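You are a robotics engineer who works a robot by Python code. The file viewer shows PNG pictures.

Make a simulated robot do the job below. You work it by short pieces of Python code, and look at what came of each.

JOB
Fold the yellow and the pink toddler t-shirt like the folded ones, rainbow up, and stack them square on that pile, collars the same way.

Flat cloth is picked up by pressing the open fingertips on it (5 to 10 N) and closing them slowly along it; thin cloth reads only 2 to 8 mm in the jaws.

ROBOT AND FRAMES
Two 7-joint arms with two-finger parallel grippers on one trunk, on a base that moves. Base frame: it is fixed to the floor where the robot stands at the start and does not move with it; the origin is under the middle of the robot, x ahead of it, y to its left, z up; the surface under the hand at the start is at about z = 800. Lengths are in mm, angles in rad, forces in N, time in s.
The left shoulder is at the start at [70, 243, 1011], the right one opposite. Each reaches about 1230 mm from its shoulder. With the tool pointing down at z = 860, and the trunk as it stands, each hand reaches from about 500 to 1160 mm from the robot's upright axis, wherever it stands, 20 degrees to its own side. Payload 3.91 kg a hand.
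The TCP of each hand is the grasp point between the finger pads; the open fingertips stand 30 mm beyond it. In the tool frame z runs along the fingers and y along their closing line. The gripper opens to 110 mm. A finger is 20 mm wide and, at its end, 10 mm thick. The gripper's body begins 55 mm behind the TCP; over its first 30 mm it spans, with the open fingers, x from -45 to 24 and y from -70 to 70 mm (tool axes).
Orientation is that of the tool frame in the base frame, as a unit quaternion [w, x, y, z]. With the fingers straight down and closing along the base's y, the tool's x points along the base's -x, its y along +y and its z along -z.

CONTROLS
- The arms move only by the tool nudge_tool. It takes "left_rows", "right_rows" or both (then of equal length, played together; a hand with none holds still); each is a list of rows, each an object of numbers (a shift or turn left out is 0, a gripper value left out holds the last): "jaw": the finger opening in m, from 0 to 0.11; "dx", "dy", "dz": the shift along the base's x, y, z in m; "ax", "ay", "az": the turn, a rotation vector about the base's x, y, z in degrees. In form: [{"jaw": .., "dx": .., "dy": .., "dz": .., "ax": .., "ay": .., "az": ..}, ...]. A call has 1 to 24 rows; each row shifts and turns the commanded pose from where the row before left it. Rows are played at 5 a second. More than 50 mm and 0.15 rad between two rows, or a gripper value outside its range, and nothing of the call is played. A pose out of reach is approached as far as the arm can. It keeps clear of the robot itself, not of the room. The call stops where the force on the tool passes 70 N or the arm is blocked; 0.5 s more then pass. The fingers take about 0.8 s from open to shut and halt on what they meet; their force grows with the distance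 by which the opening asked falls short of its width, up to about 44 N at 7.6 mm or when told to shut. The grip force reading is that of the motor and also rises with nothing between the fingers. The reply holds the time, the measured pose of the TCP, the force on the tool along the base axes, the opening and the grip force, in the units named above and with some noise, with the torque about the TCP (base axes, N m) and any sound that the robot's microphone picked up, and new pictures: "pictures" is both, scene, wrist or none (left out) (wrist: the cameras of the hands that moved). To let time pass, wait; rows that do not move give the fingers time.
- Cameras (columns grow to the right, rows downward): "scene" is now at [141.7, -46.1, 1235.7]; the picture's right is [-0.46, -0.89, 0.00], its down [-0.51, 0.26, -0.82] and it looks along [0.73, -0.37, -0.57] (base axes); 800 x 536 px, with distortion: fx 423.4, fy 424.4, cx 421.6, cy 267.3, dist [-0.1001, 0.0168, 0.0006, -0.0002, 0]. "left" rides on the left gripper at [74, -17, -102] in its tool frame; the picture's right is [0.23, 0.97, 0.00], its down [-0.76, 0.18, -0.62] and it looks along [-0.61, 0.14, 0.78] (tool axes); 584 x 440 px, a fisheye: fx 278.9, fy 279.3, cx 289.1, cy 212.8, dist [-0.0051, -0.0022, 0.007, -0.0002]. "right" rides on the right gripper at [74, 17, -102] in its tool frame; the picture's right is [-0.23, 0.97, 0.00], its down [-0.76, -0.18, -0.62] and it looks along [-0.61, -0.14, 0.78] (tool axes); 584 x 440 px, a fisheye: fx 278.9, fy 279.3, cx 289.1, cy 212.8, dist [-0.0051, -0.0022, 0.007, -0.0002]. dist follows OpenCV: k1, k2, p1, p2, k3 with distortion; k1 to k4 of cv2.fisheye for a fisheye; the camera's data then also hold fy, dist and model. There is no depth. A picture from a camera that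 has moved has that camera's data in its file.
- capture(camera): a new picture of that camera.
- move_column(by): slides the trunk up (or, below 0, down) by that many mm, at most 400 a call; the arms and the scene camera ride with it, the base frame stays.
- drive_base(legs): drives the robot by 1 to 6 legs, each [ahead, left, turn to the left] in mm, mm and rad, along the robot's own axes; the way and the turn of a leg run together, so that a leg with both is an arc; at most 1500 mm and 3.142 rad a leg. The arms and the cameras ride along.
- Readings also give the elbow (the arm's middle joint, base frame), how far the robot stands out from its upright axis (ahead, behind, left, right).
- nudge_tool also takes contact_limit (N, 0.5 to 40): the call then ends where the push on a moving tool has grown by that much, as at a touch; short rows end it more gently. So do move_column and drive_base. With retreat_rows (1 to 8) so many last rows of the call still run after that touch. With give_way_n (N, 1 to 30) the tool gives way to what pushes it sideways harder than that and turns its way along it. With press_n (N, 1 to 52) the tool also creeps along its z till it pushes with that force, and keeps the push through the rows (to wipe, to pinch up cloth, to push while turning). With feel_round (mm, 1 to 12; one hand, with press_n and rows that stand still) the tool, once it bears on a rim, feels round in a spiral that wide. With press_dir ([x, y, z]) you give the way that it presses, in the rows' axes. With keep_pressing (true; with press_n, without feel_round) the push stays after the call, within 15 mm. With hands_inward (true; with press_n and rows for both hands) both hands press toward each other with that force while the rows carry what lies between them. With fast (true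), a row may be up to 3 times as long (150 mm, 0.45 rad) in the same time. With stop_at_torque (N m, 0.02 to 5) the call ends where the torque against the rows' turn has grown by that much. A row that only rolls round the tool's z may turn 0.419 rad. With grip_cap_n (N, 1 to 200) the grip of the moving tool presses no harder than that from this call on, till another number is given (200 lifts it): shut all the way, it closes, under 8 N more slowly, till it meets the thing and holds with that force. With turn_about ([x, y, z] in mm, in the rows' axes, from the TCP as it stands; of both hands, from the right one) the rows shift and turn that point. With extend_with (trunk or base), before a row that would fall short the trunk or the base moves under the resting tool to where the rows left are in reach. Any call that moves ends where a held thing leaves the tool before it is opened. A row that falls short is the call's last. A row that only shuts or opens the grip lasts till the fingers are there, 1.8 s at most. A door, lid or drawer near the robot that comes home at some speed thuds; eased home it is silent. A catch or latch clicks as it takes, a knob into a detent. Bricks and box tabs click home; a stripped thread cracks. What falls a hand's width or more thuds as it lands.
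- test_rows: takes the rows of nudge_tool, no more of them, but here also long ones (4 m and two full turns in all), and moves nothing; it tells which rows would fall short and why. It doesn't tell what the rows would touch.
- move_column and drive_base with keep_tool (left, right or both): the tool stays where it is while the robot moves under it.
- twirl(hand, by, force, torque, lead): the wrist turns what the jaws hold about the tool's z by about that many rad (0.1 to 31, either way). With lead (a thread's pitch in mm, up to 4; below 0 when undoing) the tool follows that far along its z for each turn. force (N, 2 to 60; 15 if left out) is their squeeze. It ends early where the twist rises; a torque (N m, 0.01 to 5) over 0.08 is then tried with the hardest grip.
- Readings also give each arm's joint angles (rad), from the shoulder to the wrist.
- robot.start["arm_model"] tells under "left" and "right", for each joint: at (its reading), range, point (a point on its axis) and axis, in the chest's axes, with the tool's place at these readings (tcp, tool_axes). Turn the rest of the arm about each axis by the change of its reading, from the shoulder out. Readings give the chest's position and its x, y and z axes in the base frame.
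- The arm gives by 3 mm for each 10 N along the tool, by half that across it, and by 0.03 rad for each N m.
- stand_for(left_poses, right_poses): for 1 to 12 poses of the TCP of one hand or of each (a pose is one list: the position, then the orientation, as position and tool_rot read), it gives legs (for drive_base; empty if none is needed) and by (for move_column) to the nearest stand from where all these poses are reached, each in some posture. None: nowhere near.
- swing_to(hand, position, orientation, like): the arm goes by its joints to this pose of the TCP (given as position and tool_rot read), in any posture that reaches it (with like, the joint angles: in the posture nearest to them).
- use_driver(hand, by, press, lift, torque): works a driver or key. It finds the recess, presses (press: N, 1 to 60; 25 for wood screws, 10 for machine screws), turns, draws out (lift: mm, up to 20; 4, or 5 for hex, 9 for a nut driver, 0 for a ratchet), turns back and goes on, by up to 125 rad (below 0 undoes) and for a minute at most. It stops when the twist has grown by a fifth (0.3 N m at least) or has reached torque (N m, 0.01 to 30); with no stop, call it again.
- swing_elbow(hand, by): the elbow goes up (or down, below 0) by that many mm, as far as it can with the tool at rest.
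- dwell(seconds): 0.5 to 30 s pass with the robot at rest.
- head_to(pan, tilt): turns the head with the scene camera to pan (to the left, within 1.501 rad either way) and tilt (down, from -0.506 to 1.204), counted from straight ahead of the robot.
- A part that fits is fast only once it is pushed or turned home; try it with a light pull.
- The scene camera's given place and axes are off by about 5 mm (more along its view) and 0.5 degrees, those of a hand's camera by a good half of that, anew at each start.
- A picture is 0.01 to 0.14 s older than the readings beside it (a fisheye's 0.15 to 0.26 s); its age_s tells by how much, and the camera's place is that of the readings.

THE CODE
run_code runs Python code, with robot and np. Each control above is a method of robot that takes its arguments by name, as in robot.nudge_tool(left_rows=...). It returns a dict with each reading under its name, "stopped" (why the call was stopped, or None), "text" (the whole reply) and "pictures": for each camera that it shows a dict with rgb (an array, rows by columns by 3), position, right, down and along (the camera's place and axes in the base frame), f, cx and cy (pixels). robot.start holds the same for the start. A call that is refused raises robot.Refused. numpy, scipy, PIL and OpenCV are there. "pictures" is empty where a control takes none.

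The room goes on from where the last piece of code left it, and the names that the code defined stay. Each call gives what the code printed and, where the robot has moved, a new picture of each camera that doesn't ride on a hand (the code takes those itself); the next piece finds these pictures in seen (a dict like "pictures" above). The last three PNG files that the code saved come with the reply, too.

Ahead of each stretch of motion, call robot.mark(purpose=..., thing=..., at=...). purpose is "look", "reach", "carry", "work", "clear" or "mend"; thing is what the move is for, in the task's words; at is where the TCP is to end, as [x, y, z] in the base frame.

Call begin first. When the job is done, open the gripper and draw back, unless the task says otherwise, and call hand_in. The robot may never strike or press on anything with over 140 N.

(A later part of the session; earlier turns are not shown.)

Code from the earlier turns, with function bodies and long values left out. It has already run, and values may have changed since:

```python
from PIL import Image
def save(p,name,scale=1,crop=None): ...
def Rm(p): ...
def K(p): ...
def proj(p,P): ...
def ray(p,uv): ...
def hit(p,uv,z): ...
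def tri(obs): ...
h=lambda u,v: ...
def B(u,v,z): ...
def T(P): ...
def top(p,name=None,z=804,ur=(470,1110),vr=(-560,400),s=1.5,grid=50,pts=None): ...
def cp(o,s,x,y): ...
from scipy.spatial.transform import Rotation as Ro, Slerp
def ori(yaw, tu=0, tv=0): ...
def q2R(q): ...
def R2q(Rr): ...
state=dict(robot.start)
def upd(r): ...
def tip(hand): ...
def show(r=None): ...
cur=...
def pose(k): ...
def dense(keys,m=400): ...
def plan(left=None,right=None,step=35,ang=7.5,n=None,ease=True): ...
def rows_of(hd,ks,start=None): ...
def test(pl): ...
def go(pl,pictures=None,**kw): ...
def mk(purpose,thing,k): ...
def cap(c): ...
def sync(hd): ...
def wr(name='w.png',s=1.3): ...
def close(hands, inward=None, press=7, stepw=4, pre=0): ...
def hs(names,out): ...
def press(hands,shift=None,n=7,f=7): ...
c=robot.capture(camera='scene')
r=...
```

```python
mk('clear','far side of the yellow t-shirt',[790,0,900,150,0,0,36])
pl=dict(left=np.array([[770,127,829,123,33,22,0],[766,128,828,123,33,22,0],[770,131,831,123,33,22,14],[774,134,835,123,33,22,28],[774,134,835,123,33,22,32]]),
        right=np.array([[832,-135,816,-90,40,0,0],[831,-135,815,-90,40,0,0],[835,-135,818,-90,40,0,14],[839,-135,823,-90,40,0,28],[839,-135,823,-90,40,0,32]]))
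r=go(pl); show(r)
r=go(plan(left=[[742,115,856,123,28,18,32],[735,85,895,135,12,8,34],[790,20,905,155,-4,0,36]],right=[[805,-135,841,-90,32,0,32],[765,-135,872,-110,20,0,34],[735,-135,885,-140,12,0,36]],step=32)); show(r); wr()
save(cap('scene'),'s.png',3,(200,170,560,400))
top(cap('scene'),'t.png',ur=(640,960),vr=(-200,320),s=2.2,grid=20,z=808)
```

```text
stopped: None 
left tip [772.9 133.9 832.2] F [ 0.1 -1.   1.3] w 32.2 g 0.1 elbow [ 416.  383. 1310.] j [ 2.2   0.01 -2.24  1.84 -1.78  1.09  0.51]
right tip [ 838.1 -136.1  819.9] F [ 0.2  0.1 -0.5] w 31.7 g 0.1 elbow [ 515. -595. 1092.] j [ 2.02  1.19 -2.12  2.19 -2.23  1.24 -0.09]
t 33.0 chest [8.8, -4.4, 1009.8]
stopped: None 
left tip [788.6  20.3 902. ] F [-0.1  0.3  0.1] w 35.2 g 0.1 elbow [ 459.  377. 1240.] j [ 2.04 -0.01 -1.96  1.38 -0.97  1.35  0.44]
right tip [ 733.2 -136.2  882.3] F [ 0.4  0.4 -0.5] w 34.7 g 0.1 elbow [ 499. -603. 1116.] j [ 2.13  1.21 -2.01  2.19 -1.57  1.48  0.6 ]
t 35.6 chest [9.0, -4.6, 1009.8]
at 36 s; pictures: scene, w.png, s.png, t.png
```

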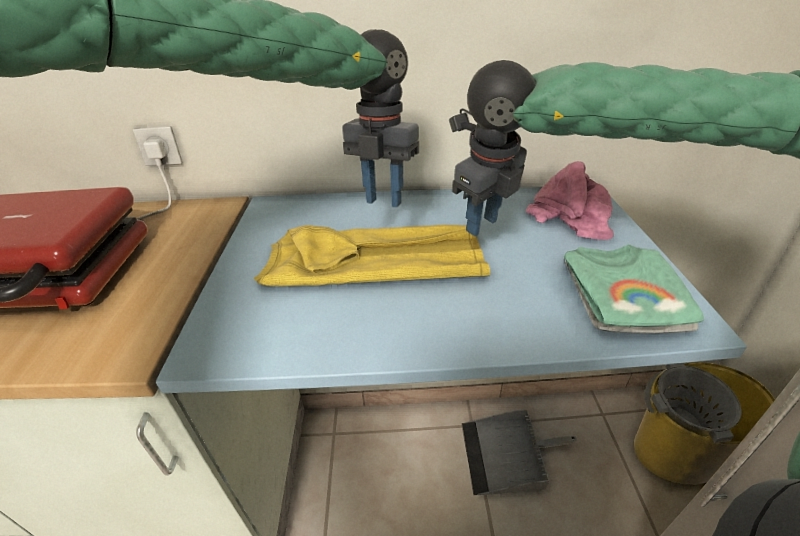

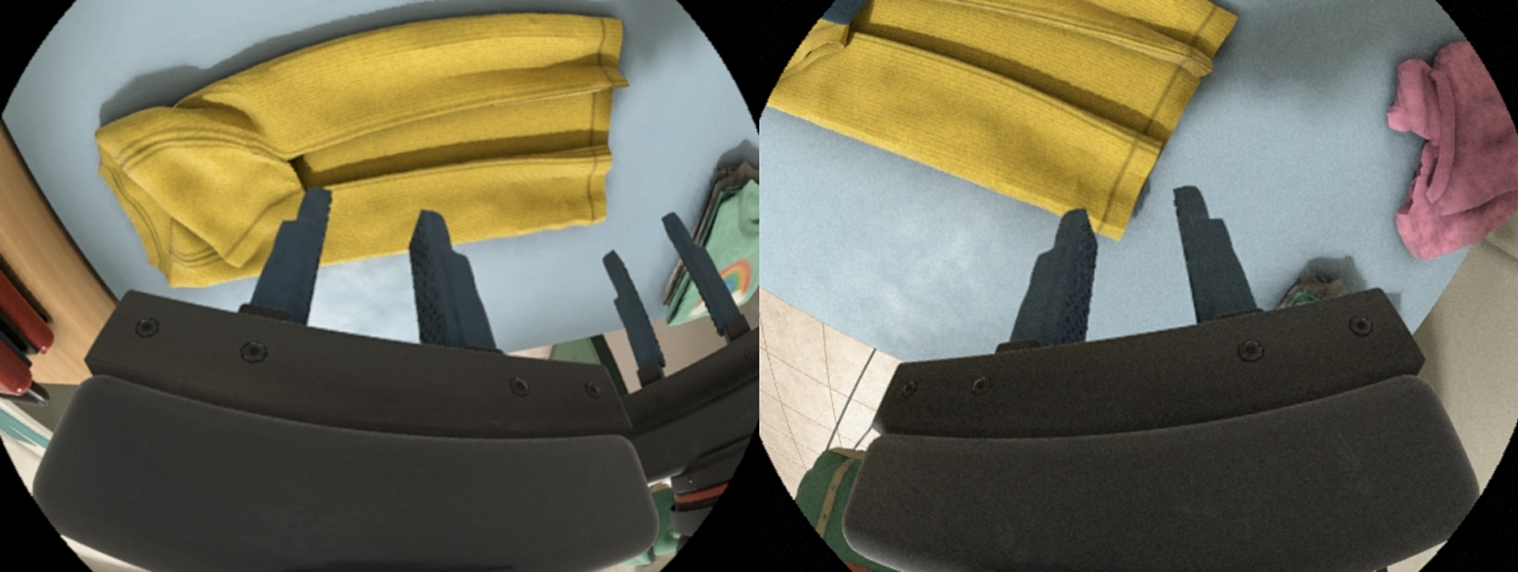

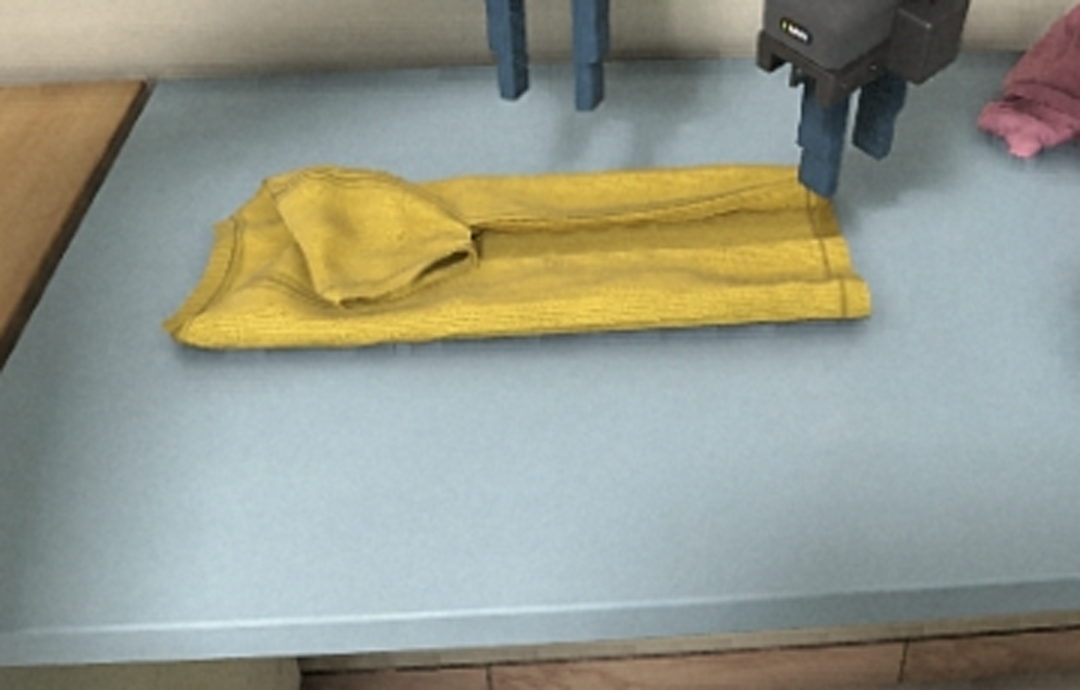

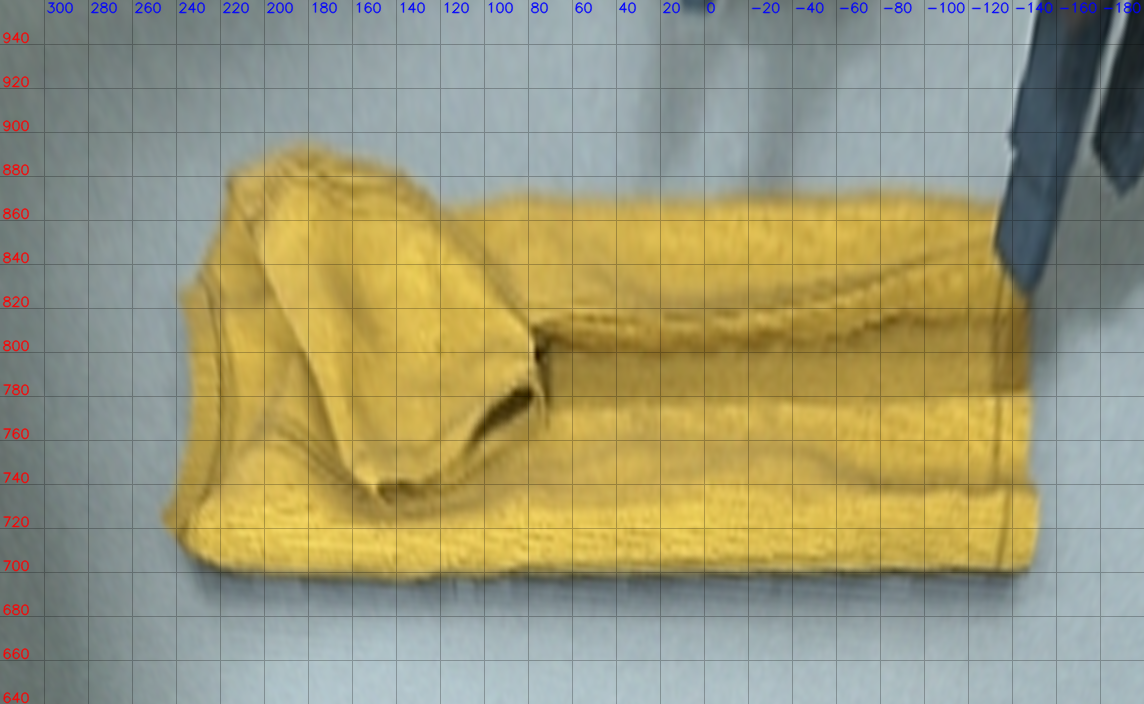

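```python
top(cap('left'),'a.png',ur=(660,920),vr=(-180,280),s=3,grid=20,z=812)
top(cap('right'),'b.png',ur=(660,920),vr=(-200,40),s=3,grid=20,z=808)
def pair(u,v,z,phi=0,gap=116,lean=12,tilt=0,jaw=0,yl=180,yr=-180,dzl=0,dvl=0):
    # phi=0: left hand on the far side (+u), right hand on the near side; tilt: fingers point to the pair's +v
    c,s=np.cos(np.radians(phi)),np.sin(np.radians(phi)); out=[]
    for sg,y0 in ((1,yl),(-1,yr)):
        du=sg*gap/2; dv=sg*dvl/2
        Rr=Ro.from_rotvec([0,0,np.radians(phi)])*Ro.from_rotvec(np.radians([tilt,0,0]))*Ro.from_rotvec(np.radians([0,sg*lean,0]))*Ro.from_rotvec([0,0,np.radians(y0)])
        zz=Rr.apply([0,0,1.]); ax=np.cross([0,0,1.],zz); an=np.arccos(np.clip(zz[2],-1,1)); rv=ax/(np.linalg.norm(ax)+1e-12)*an
        yw=np.degrees((Ro.from_rotvec(rv).inv()*Rr).as_rotvec()[2]); ref=y0+phi; yw=ref+((yw-ref+180)%360-180)
        out.append([u+c*du-s*dv,v+s*du+c*dv,z+sg*dzl/2,yw,-np.degrees(rv[1]),np.degrees(rv[0]),jaw])
    return out
def pplan(ps,**kw): return plan(left=[p[0] for p in ps],right=[p[1] for p in ps],**kw)
print(np.round(pair(778,-125,803),1),np.round(pair(690,-360,865,phi=90,tilt=35),1))
pl=pplan([pair(778,-125,850),pair(778,-125,803),pair(778,40,900,tilt=-15),pair(778,184,835,tilt=-38),pair(778,215,850),pair(778,215,803),pair(778,100,1020),pair(700,-150,1060,phi=45),pair(560,-360,1040,phi=90),pair(690,-360,865,phi=90,tilt=35)])
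r=test(pl)
```

```text
[[ 836. -125.  803.  180.  -12.    0.    0.]
 [ 720. -125.  803. -180.   12.    0.    0.]] [[ 690.  -302.   865.   273.8  -34.5  -12.8    0. ]
 [ 690.  -418.   865.   -93.8  -34.5   12.8    0. ]]
56 rows; left hand would fall short: row 24 (row 24: the arm would meet the robot's body; short by 43.0 mm and 0.105 rad; no clear posture reaches the last pose from here; it does with the base 71.0 mm ahead and -71.0 to the left and the trunk moved by -300.0; with extend_with the robot looks for a place from which the rows are in reach)
at 36 s; pictures: scene, a.png, b.png
```

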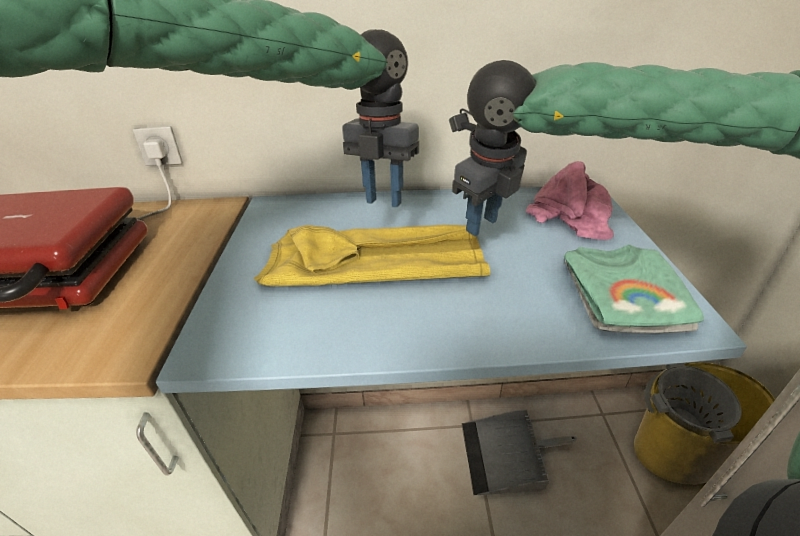

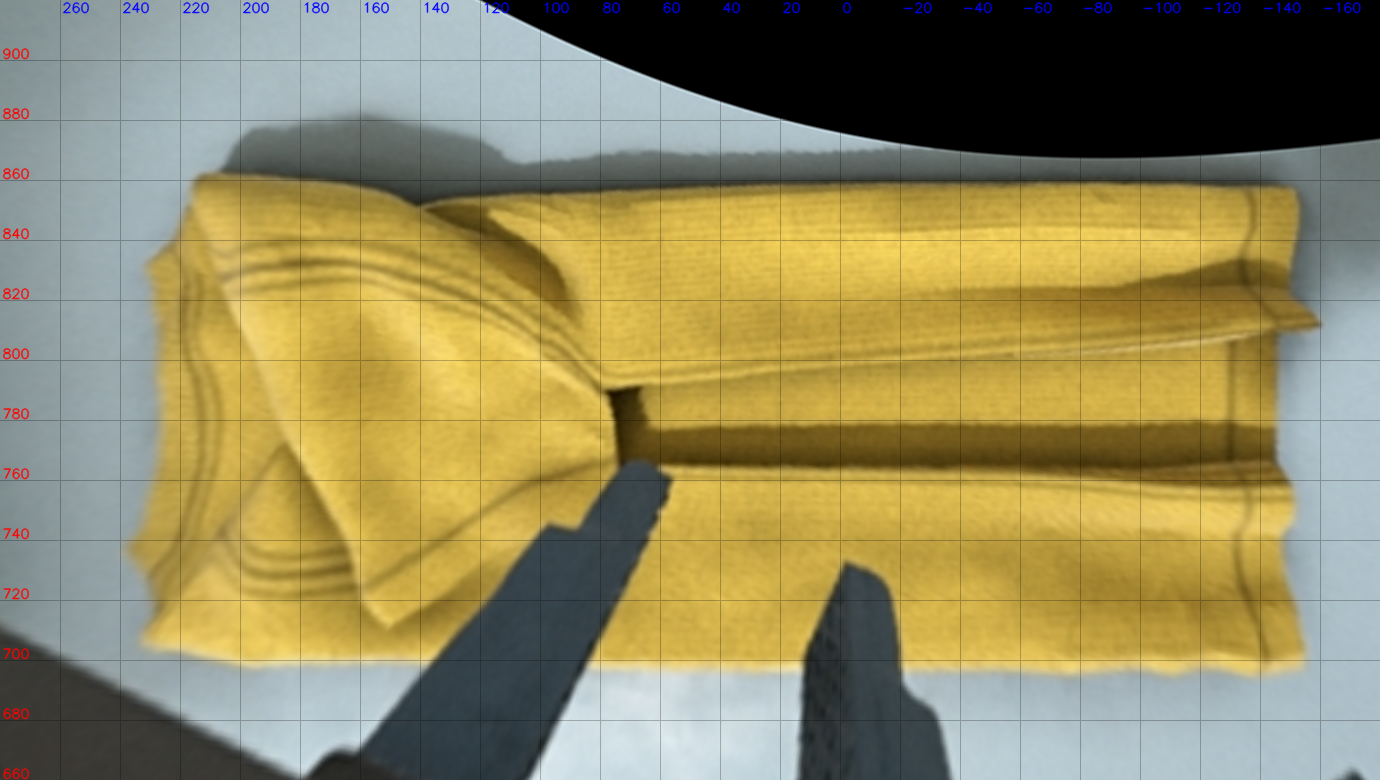

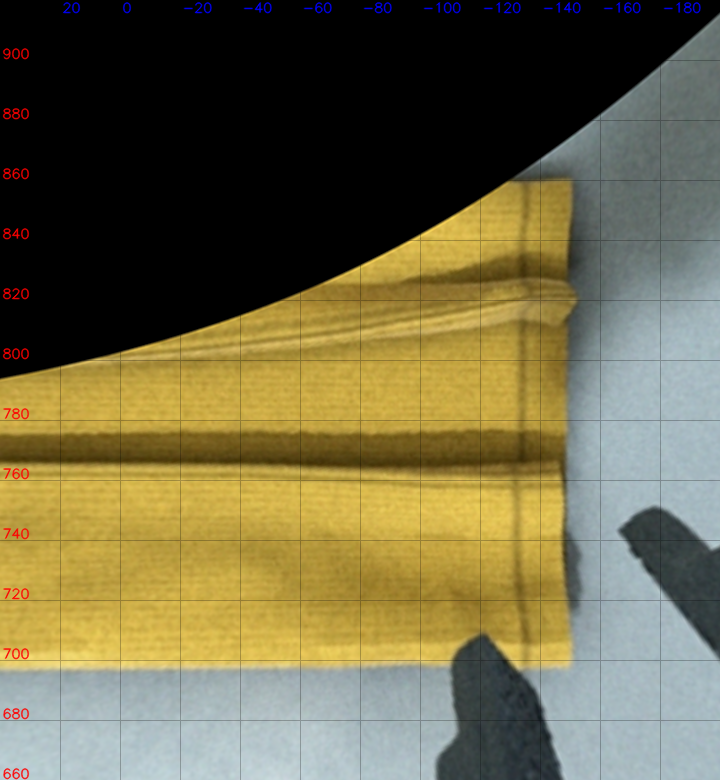

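```python
p1=pair(779,-126,814,gap=114,jaw=38)
mk('reach','hem corners of the yellow t-shirt',pair(779,-126,803,gap=114)[0])
r=go(plan(left=[[828,-85,885,174,-11,0,38],[836,-122,848,180,-12,0,38],p1[0]],right=[[724,-130,868,-170,12,0,38],[722,-126,845,-180,12,0,38],p1[1]],step=30)); show(r); wr()
top(cap('left'),'a.png',ur=(680,900),vr=(-200,-40),s=4,grid=20,z=806,pts=[tip('left'),tip('right')])
top(cap('right'),'b.png',ur=(680,900),vr=(-200,-40),s=4,grid=20,z=806,pts=[tip('left'),tip('right')]); hs(['a.png','b.png'],'ab.png'); wr()
```

```text
stopped: None 
left tip [ 834.3 -126.   810.7] F [-0.6  0.7  0. ] w 35.2 g 0.0 elbow [ 512.  212. 1132.] j [ 1.85 -0.35 -1.99  0.93 -0.9   1.48  0.8 ]
right tip [ 720.6 -126.9  811.6] F [ 0.5  0.1 -0.2] w 37.7 g 0.1 elbow [ 511. -598. 1097.] j [ 2.03  1.2  -2.05  2.24 -1.69  1.39  1.37]
t 39.0 chest [9.2, -6.1, 1010.6]
at 39 s; pictures: scene, b.png, ab.png, w.png
```

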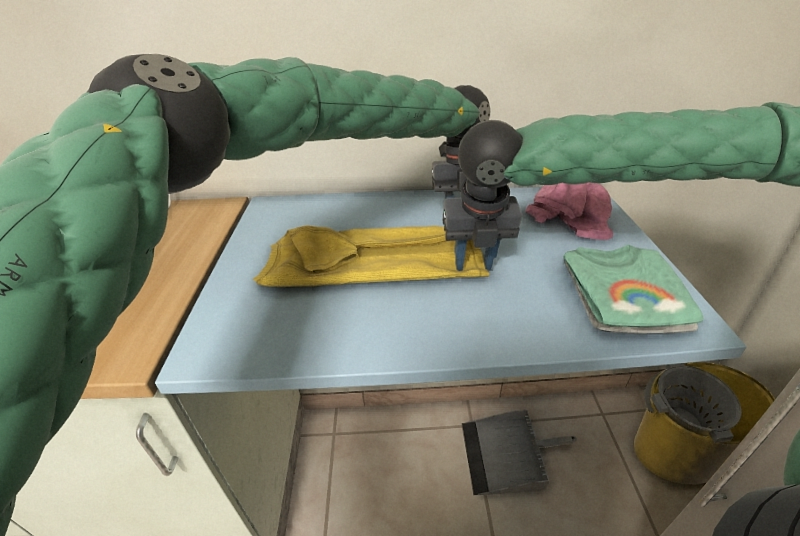

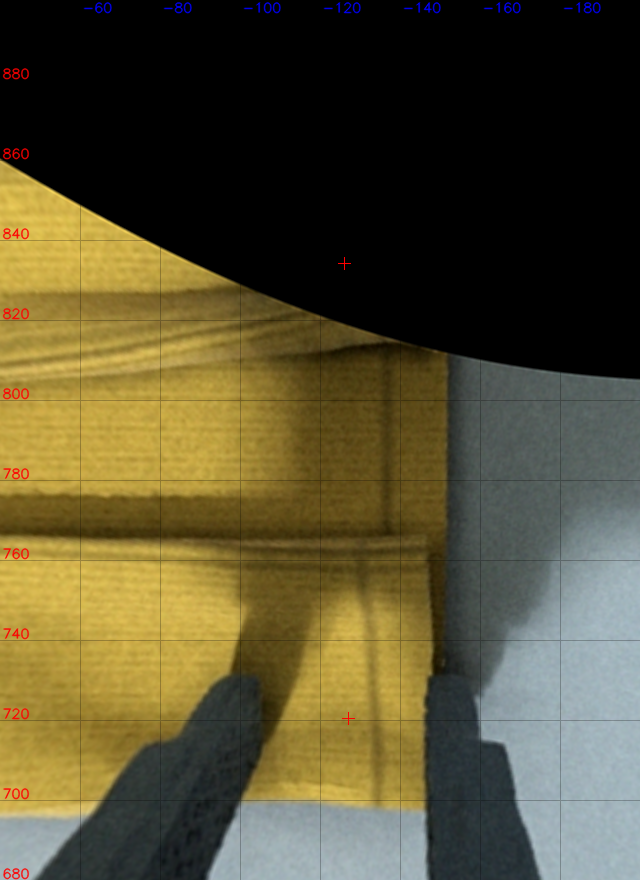

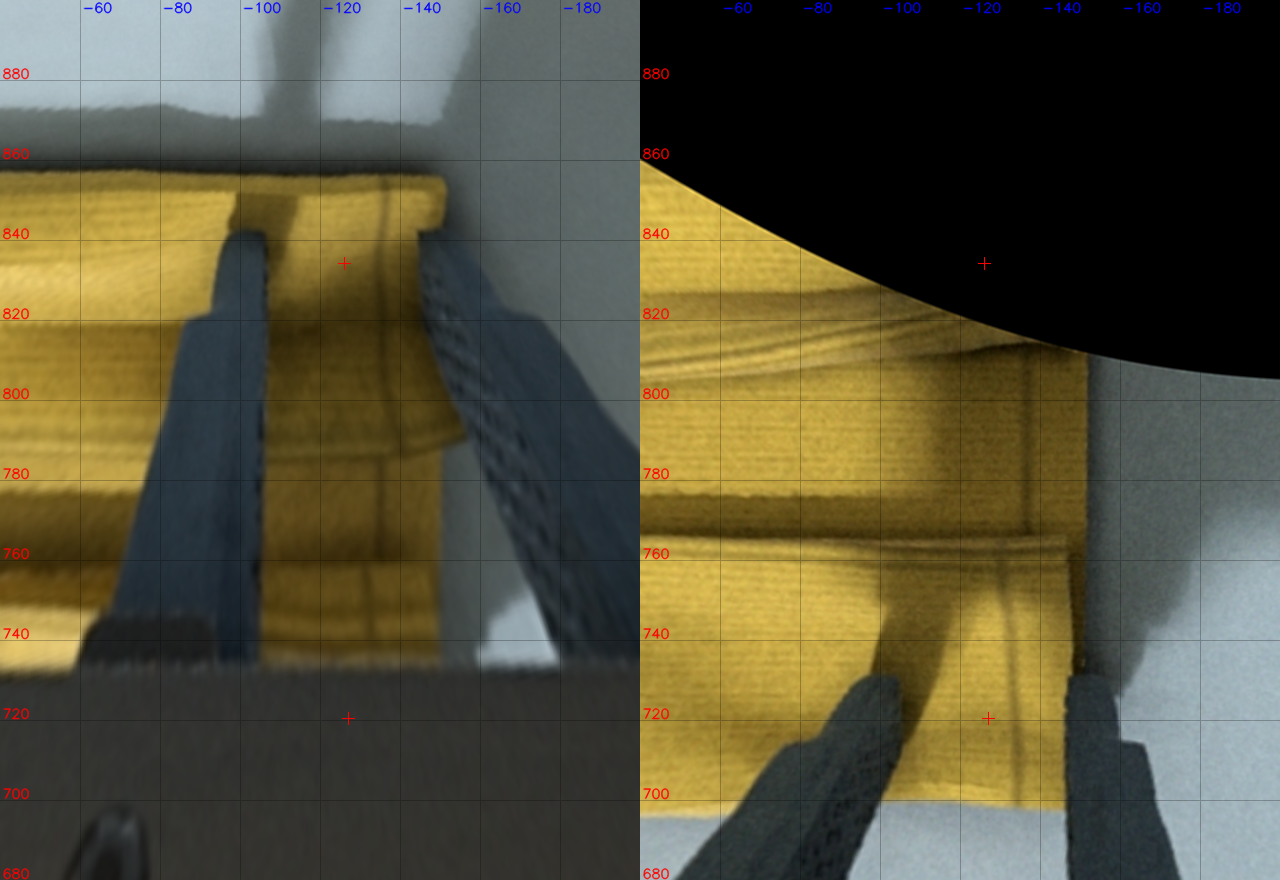

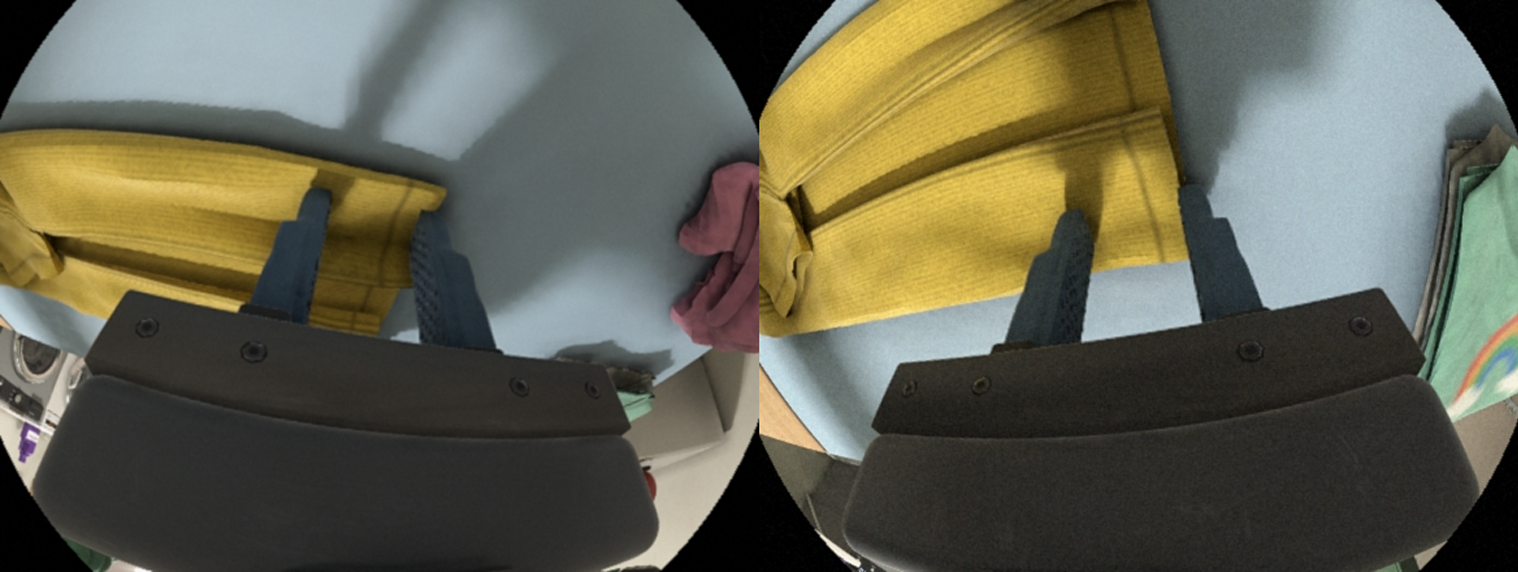

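```python
mk('work','pinch the hem of the yellow t-shirt',pair(779,-110,804,gap=114)[0])
r=press(['left','right'],dict(right=(0,2))); show(r)
r=close(['left','right'],dict(left=(0,15),right=(0,15))); show(r); wr('w0.png')
if min(state['left_grip_width'],state['right_grip_width'])>2.5:
    mk('work','fold the yellow t-shirt in half',pair(779,180,838,gap=114)[0])
    r=go(pplan([pair(779,-98,845,gap=114),pair(779,-45,892,gap=114,tilt=-8),pair(779,40,915,gap=114,tilt=-20)],step=25)); show(r); wr()
save(cap('scene'),'s.png',3,(200,150,560,380))
```

```text
stopped: None 
left tip [ 833.4 -125.9  806.3] F [0.3 1.  6.9] w 37.7 g 0.1 elbow [ 511.  213. 1131.] j [ 1.84 -0.34 -1.99  0.94 -0.9   1.47  0.8 ]
right tip [ 722.  -124.9  806.1] F [-0.7  1.1  6.4] w 37.7 g 0.0 elbow [ 514. -596. 1095.] j [ 2.02  1.2  -2.05  2.23 -1.7   1.38  1.37]
t 40.7 chest [8.2, -5.4, 1010.7]
stopped: None 
left tip [ 832.8 -112.2  806.4] F [-1.9 -0.4  7.3] w 6.7 g 20.2 elbow [ 512.  227. 1133.] j [ 1.84 -0.32 -1.99  0.97 -0.91  1.46  0.79]
right tip [ 722.5 -110.3  806.8] F [ 0.4 -1.7  6.2] w 5.1 g 44.8 elbow [ 526. -583. 1100.] j [ 2.01  1.16 -2.04  2.22 -1.69  1.38  1.4 ]
t 43.3 chest [8.1, -5.6, 1010.7]
stopped: None 
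left tip [836.3  41.7 911.4] F [-0.7  0.4 -0.1] w 6.4 g 18.8 elbow [ 477.  421. 1160.] j [ 1.87  0.05 -1.82  1.19 -0.81  1.4   0.64]
right tip [722.4  41.  912.2] F [ 0.6  0.3 -1. ] w 4.6 g 44.0 elbow [ 618. -378. 1217.] j [ 2.09  0.7  -1.98  2.02 -1.46  1.69  1.52]
t 46.5 chest [11.0, -2.8, 1010.7]
at 47 s; pictures: scene, w0.png, w.png, s.png
```

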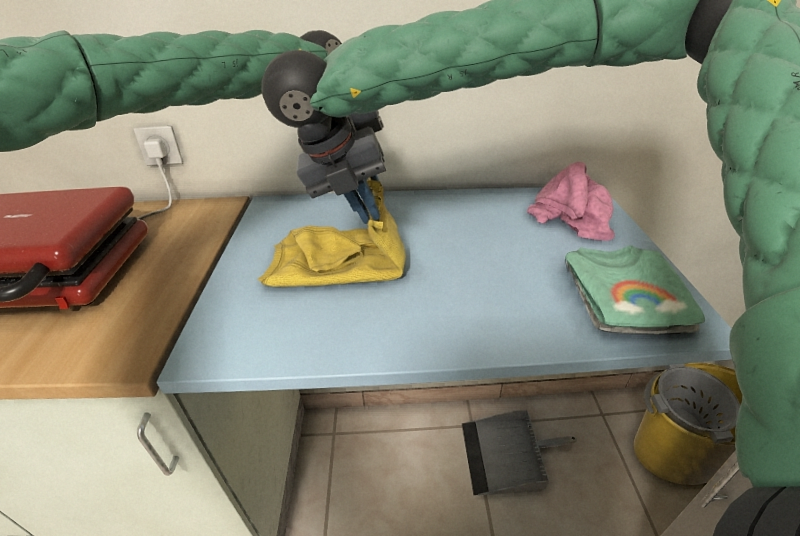

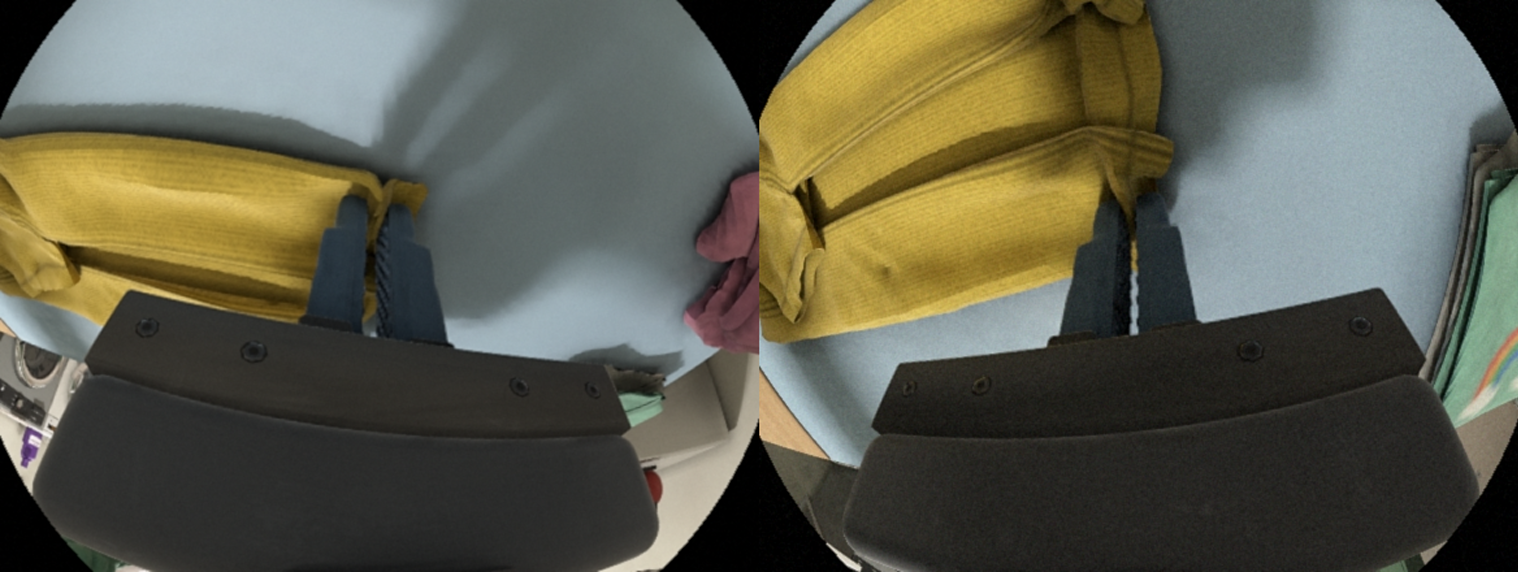

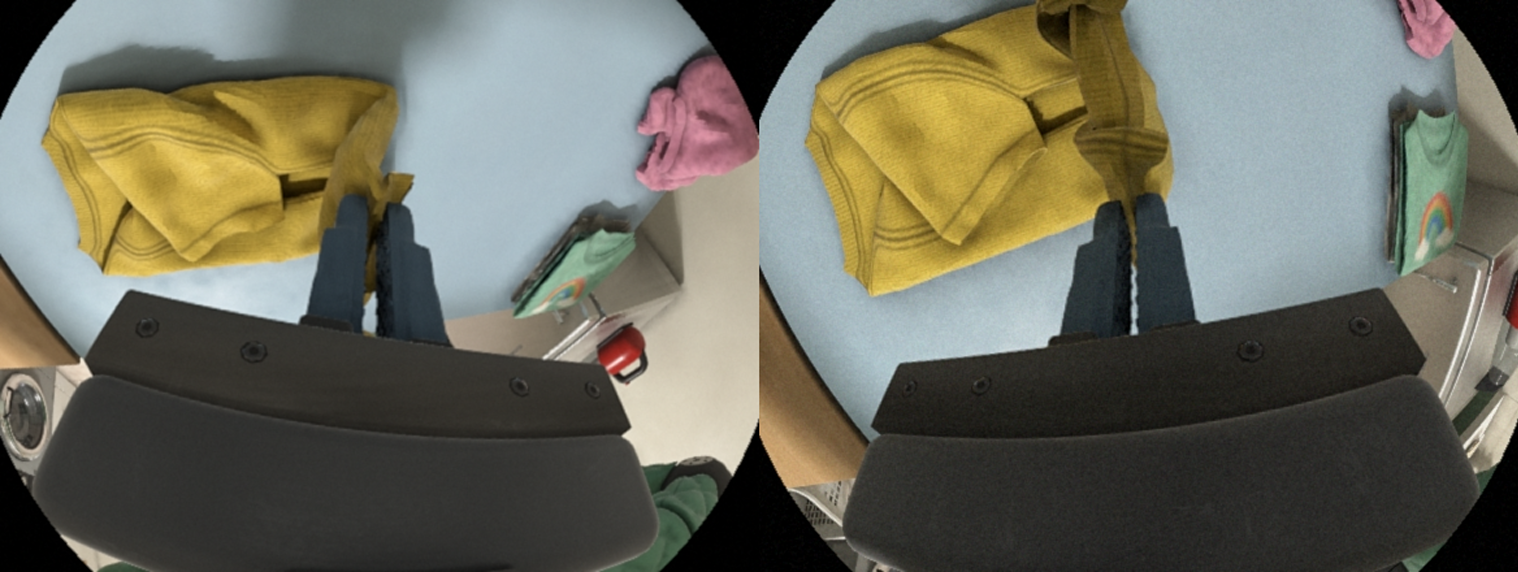

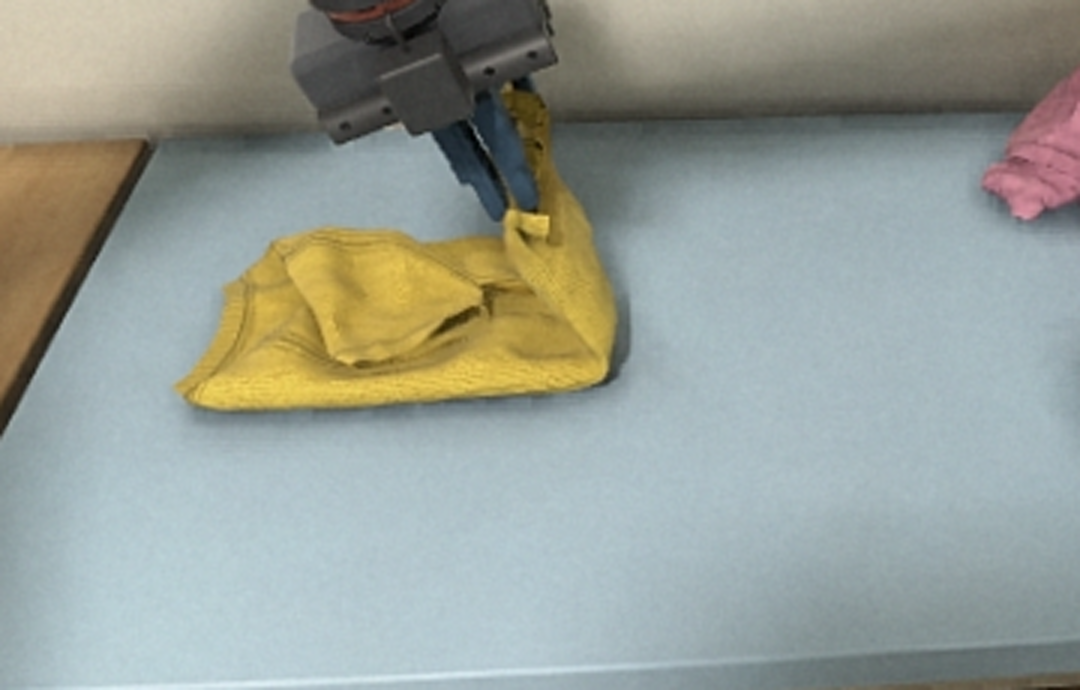

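```python
r=go(pplan([pair(779,105,897,gap=114,tilt=-28),pair(779,150,868,gap=114,tilt=-35),pair(779,172,845,gap=114,tilt=-38)],step=25)); show(r)
top(cap('left'),'a.png',ur=(660,900),vr=(-10,280),s=2.5,grid=20,z=812,pts=[tip('left'),tip('right')])
top(cap('right'),'b.png',ur=(660,900),vr=(-10,280),s=2.5,grid=20,z=812,pts=[tip('left'),tip('right')]); hs(['a.png','b.png'],'ab.png'); wr()
top(cap('scene'),'t.png',ur=(640,960),vr=(-40,320),s=2.5,grid=20,z=808)
```

```text
stopped: None 
left tip [836.9 173.9 841.1] F [-0.9  0.5  0. ] w 6.2 g 17.6 elbow [ 437.  545. 1066.] j [ 1.69  0.3  -1.75  1.24 -0.74  1.33  0.39]
right tip [722.4 172.3 841.6] F [ 0.7 -0.1 -0.8] w 4.6 g 43.8 elbow [ 645. -157. 1222.] j [ 2.02  0.29 -2.11  1.75 -1.38  1.79  1.56]
t 50.8 chest [11.8, -0.0, 1009.9]
at 51 s; pictures: scene, ab.png, w.png, t.png
```

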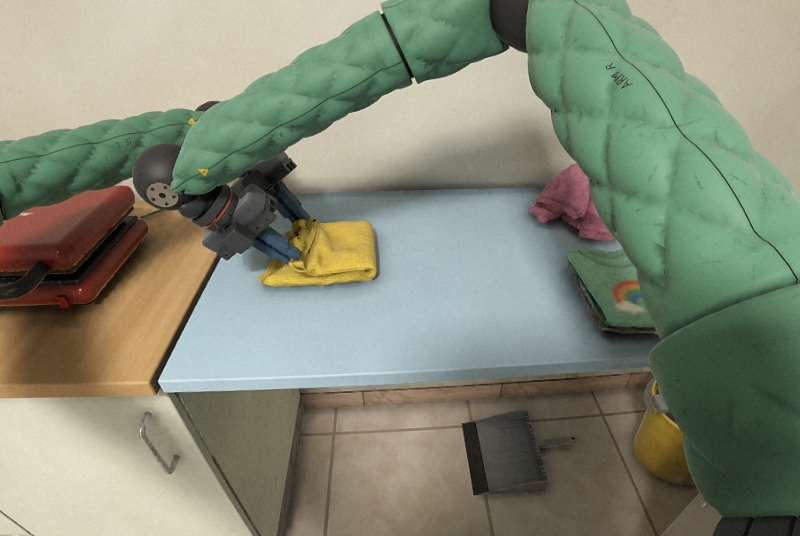

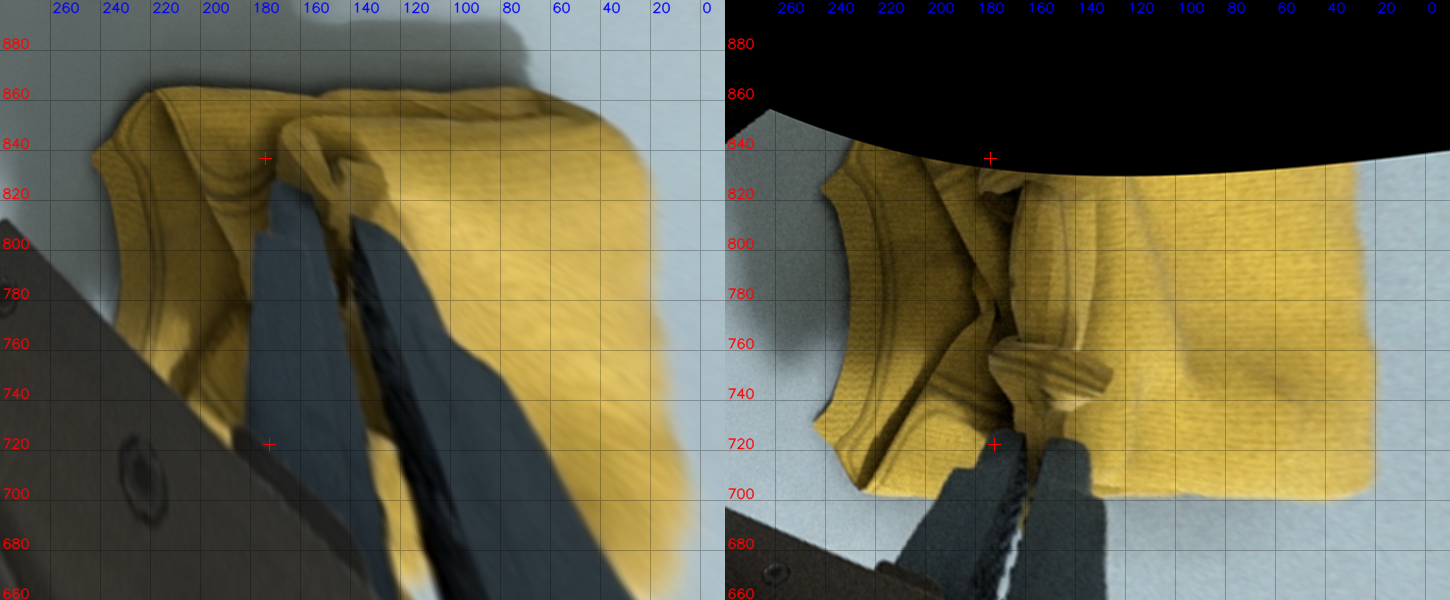

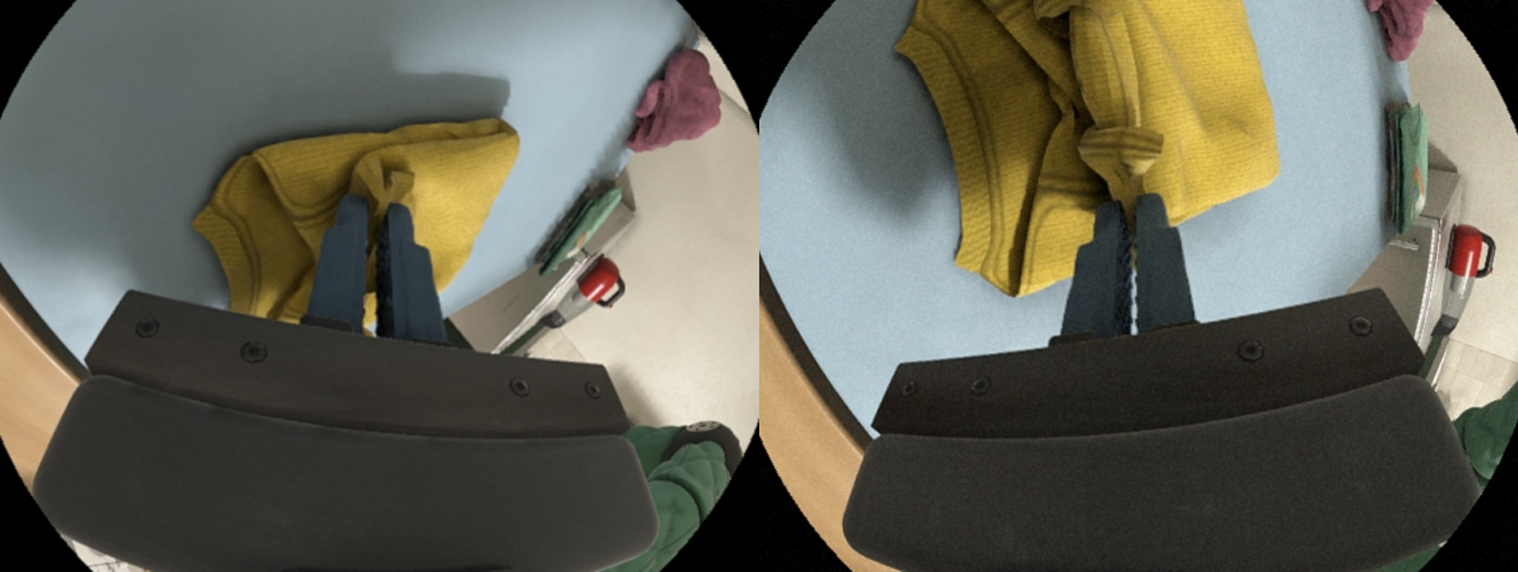

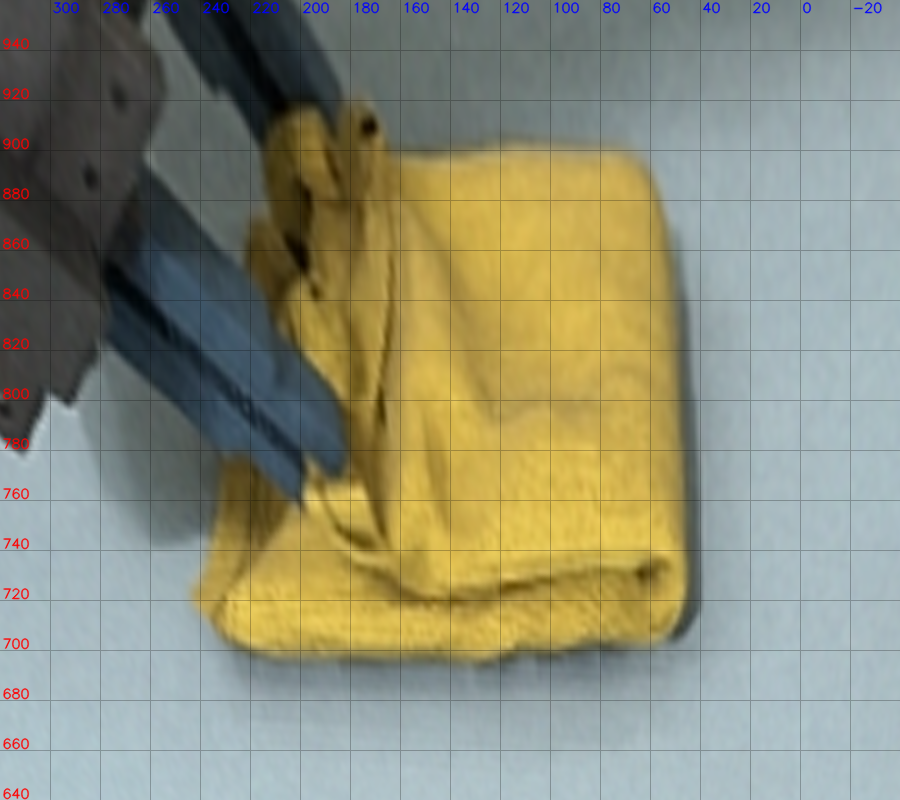

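```python
ps=[pair(780,177,841,gap=114,tilt=-38),pair(780,180,837,gap=114,tilt=-38)]
r=go(dict(left=np.array([p[0] for p in ps]),right=np.array([p[1] for p in ps])))
mk('clear','hem of the yellow t-shirt',pair(780,215,880,gap=114)[0])
ps=[pair(780,176,840,gap=114,tilt=-38,jaw=16),pair(780,171,844,gap=114,tilt=-38,jaw=30),pair(780,169,846,gap=114,tilt=-38,jaw=38)]
r=go(dict(left=np.array([p[0] for p in ps]),right=np.array([p[1] for p in ps]))); show(r)
r=go(pplan([pair(780,205,862,gap=114,tilt=-28,jaw=42),pair(780,225,885,gap=114,tilt=-8,jaw=48),pair(780,215,885,gap=114,tilt=0,jaw=50)],step=28)); show(r)
top(cap('left'),'a.png',ur=(660,900),vr=(-10,280),s=2.5,grid=20,z=820,pts=[tip('left'),tip('right')])
top(cap('right'),'b.png',ur=(660,900),vr=(-10,280),s=2.5,grid=20,z=820,pts=[tip('left'),tip('right')]); hs(['a.png','b.png'],'ab.png'); wr()
save(cap('scene'),'s.png',5,(220,180,420,320))
```

```text
stopped: None 
left tip [837.8 170.4 842.6] F [-0.2  0.3 -0.2] w 37.5 g 0.1 elbow [ 438.  542. 1066.] j [ 1.69  0.29 -1.74  1.24 -0.74  1.33  0.39]
right tip [723.  169.5 842.6] F [-0.   0.4 -0.9] w 37.7 g 0.0 elbow [ 645. -160. 1222.] j [ 2.02  0.29 -2.11  1.76 -1.39  1.79  1.56]
t 52.9 chest [11.8, -0.0, 1009.9]
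stopped: None 
left tip [837.1 216.6 882. ] F [-0.2  0.  -0.1] w 50.6 g 0.1 elbow [ 448.  469. 1188.] j [ 1.93  0.15 -1.99  1.23 -0.99  1.54  0.6 ]
right tip [723.  215.7 882.3] F [ 0.3  0.3 -0.3] w 50.8 g 0.1 elbow [ 650. -279. 1200.] j [ 2.    0.52 -1.91  1.88 -1.47  1.37  1.65]
t 56.0 chest [11.4, -1.3, 1009.6]
at 56 s; pictures: scene, ab.png, w.png, s.png
```

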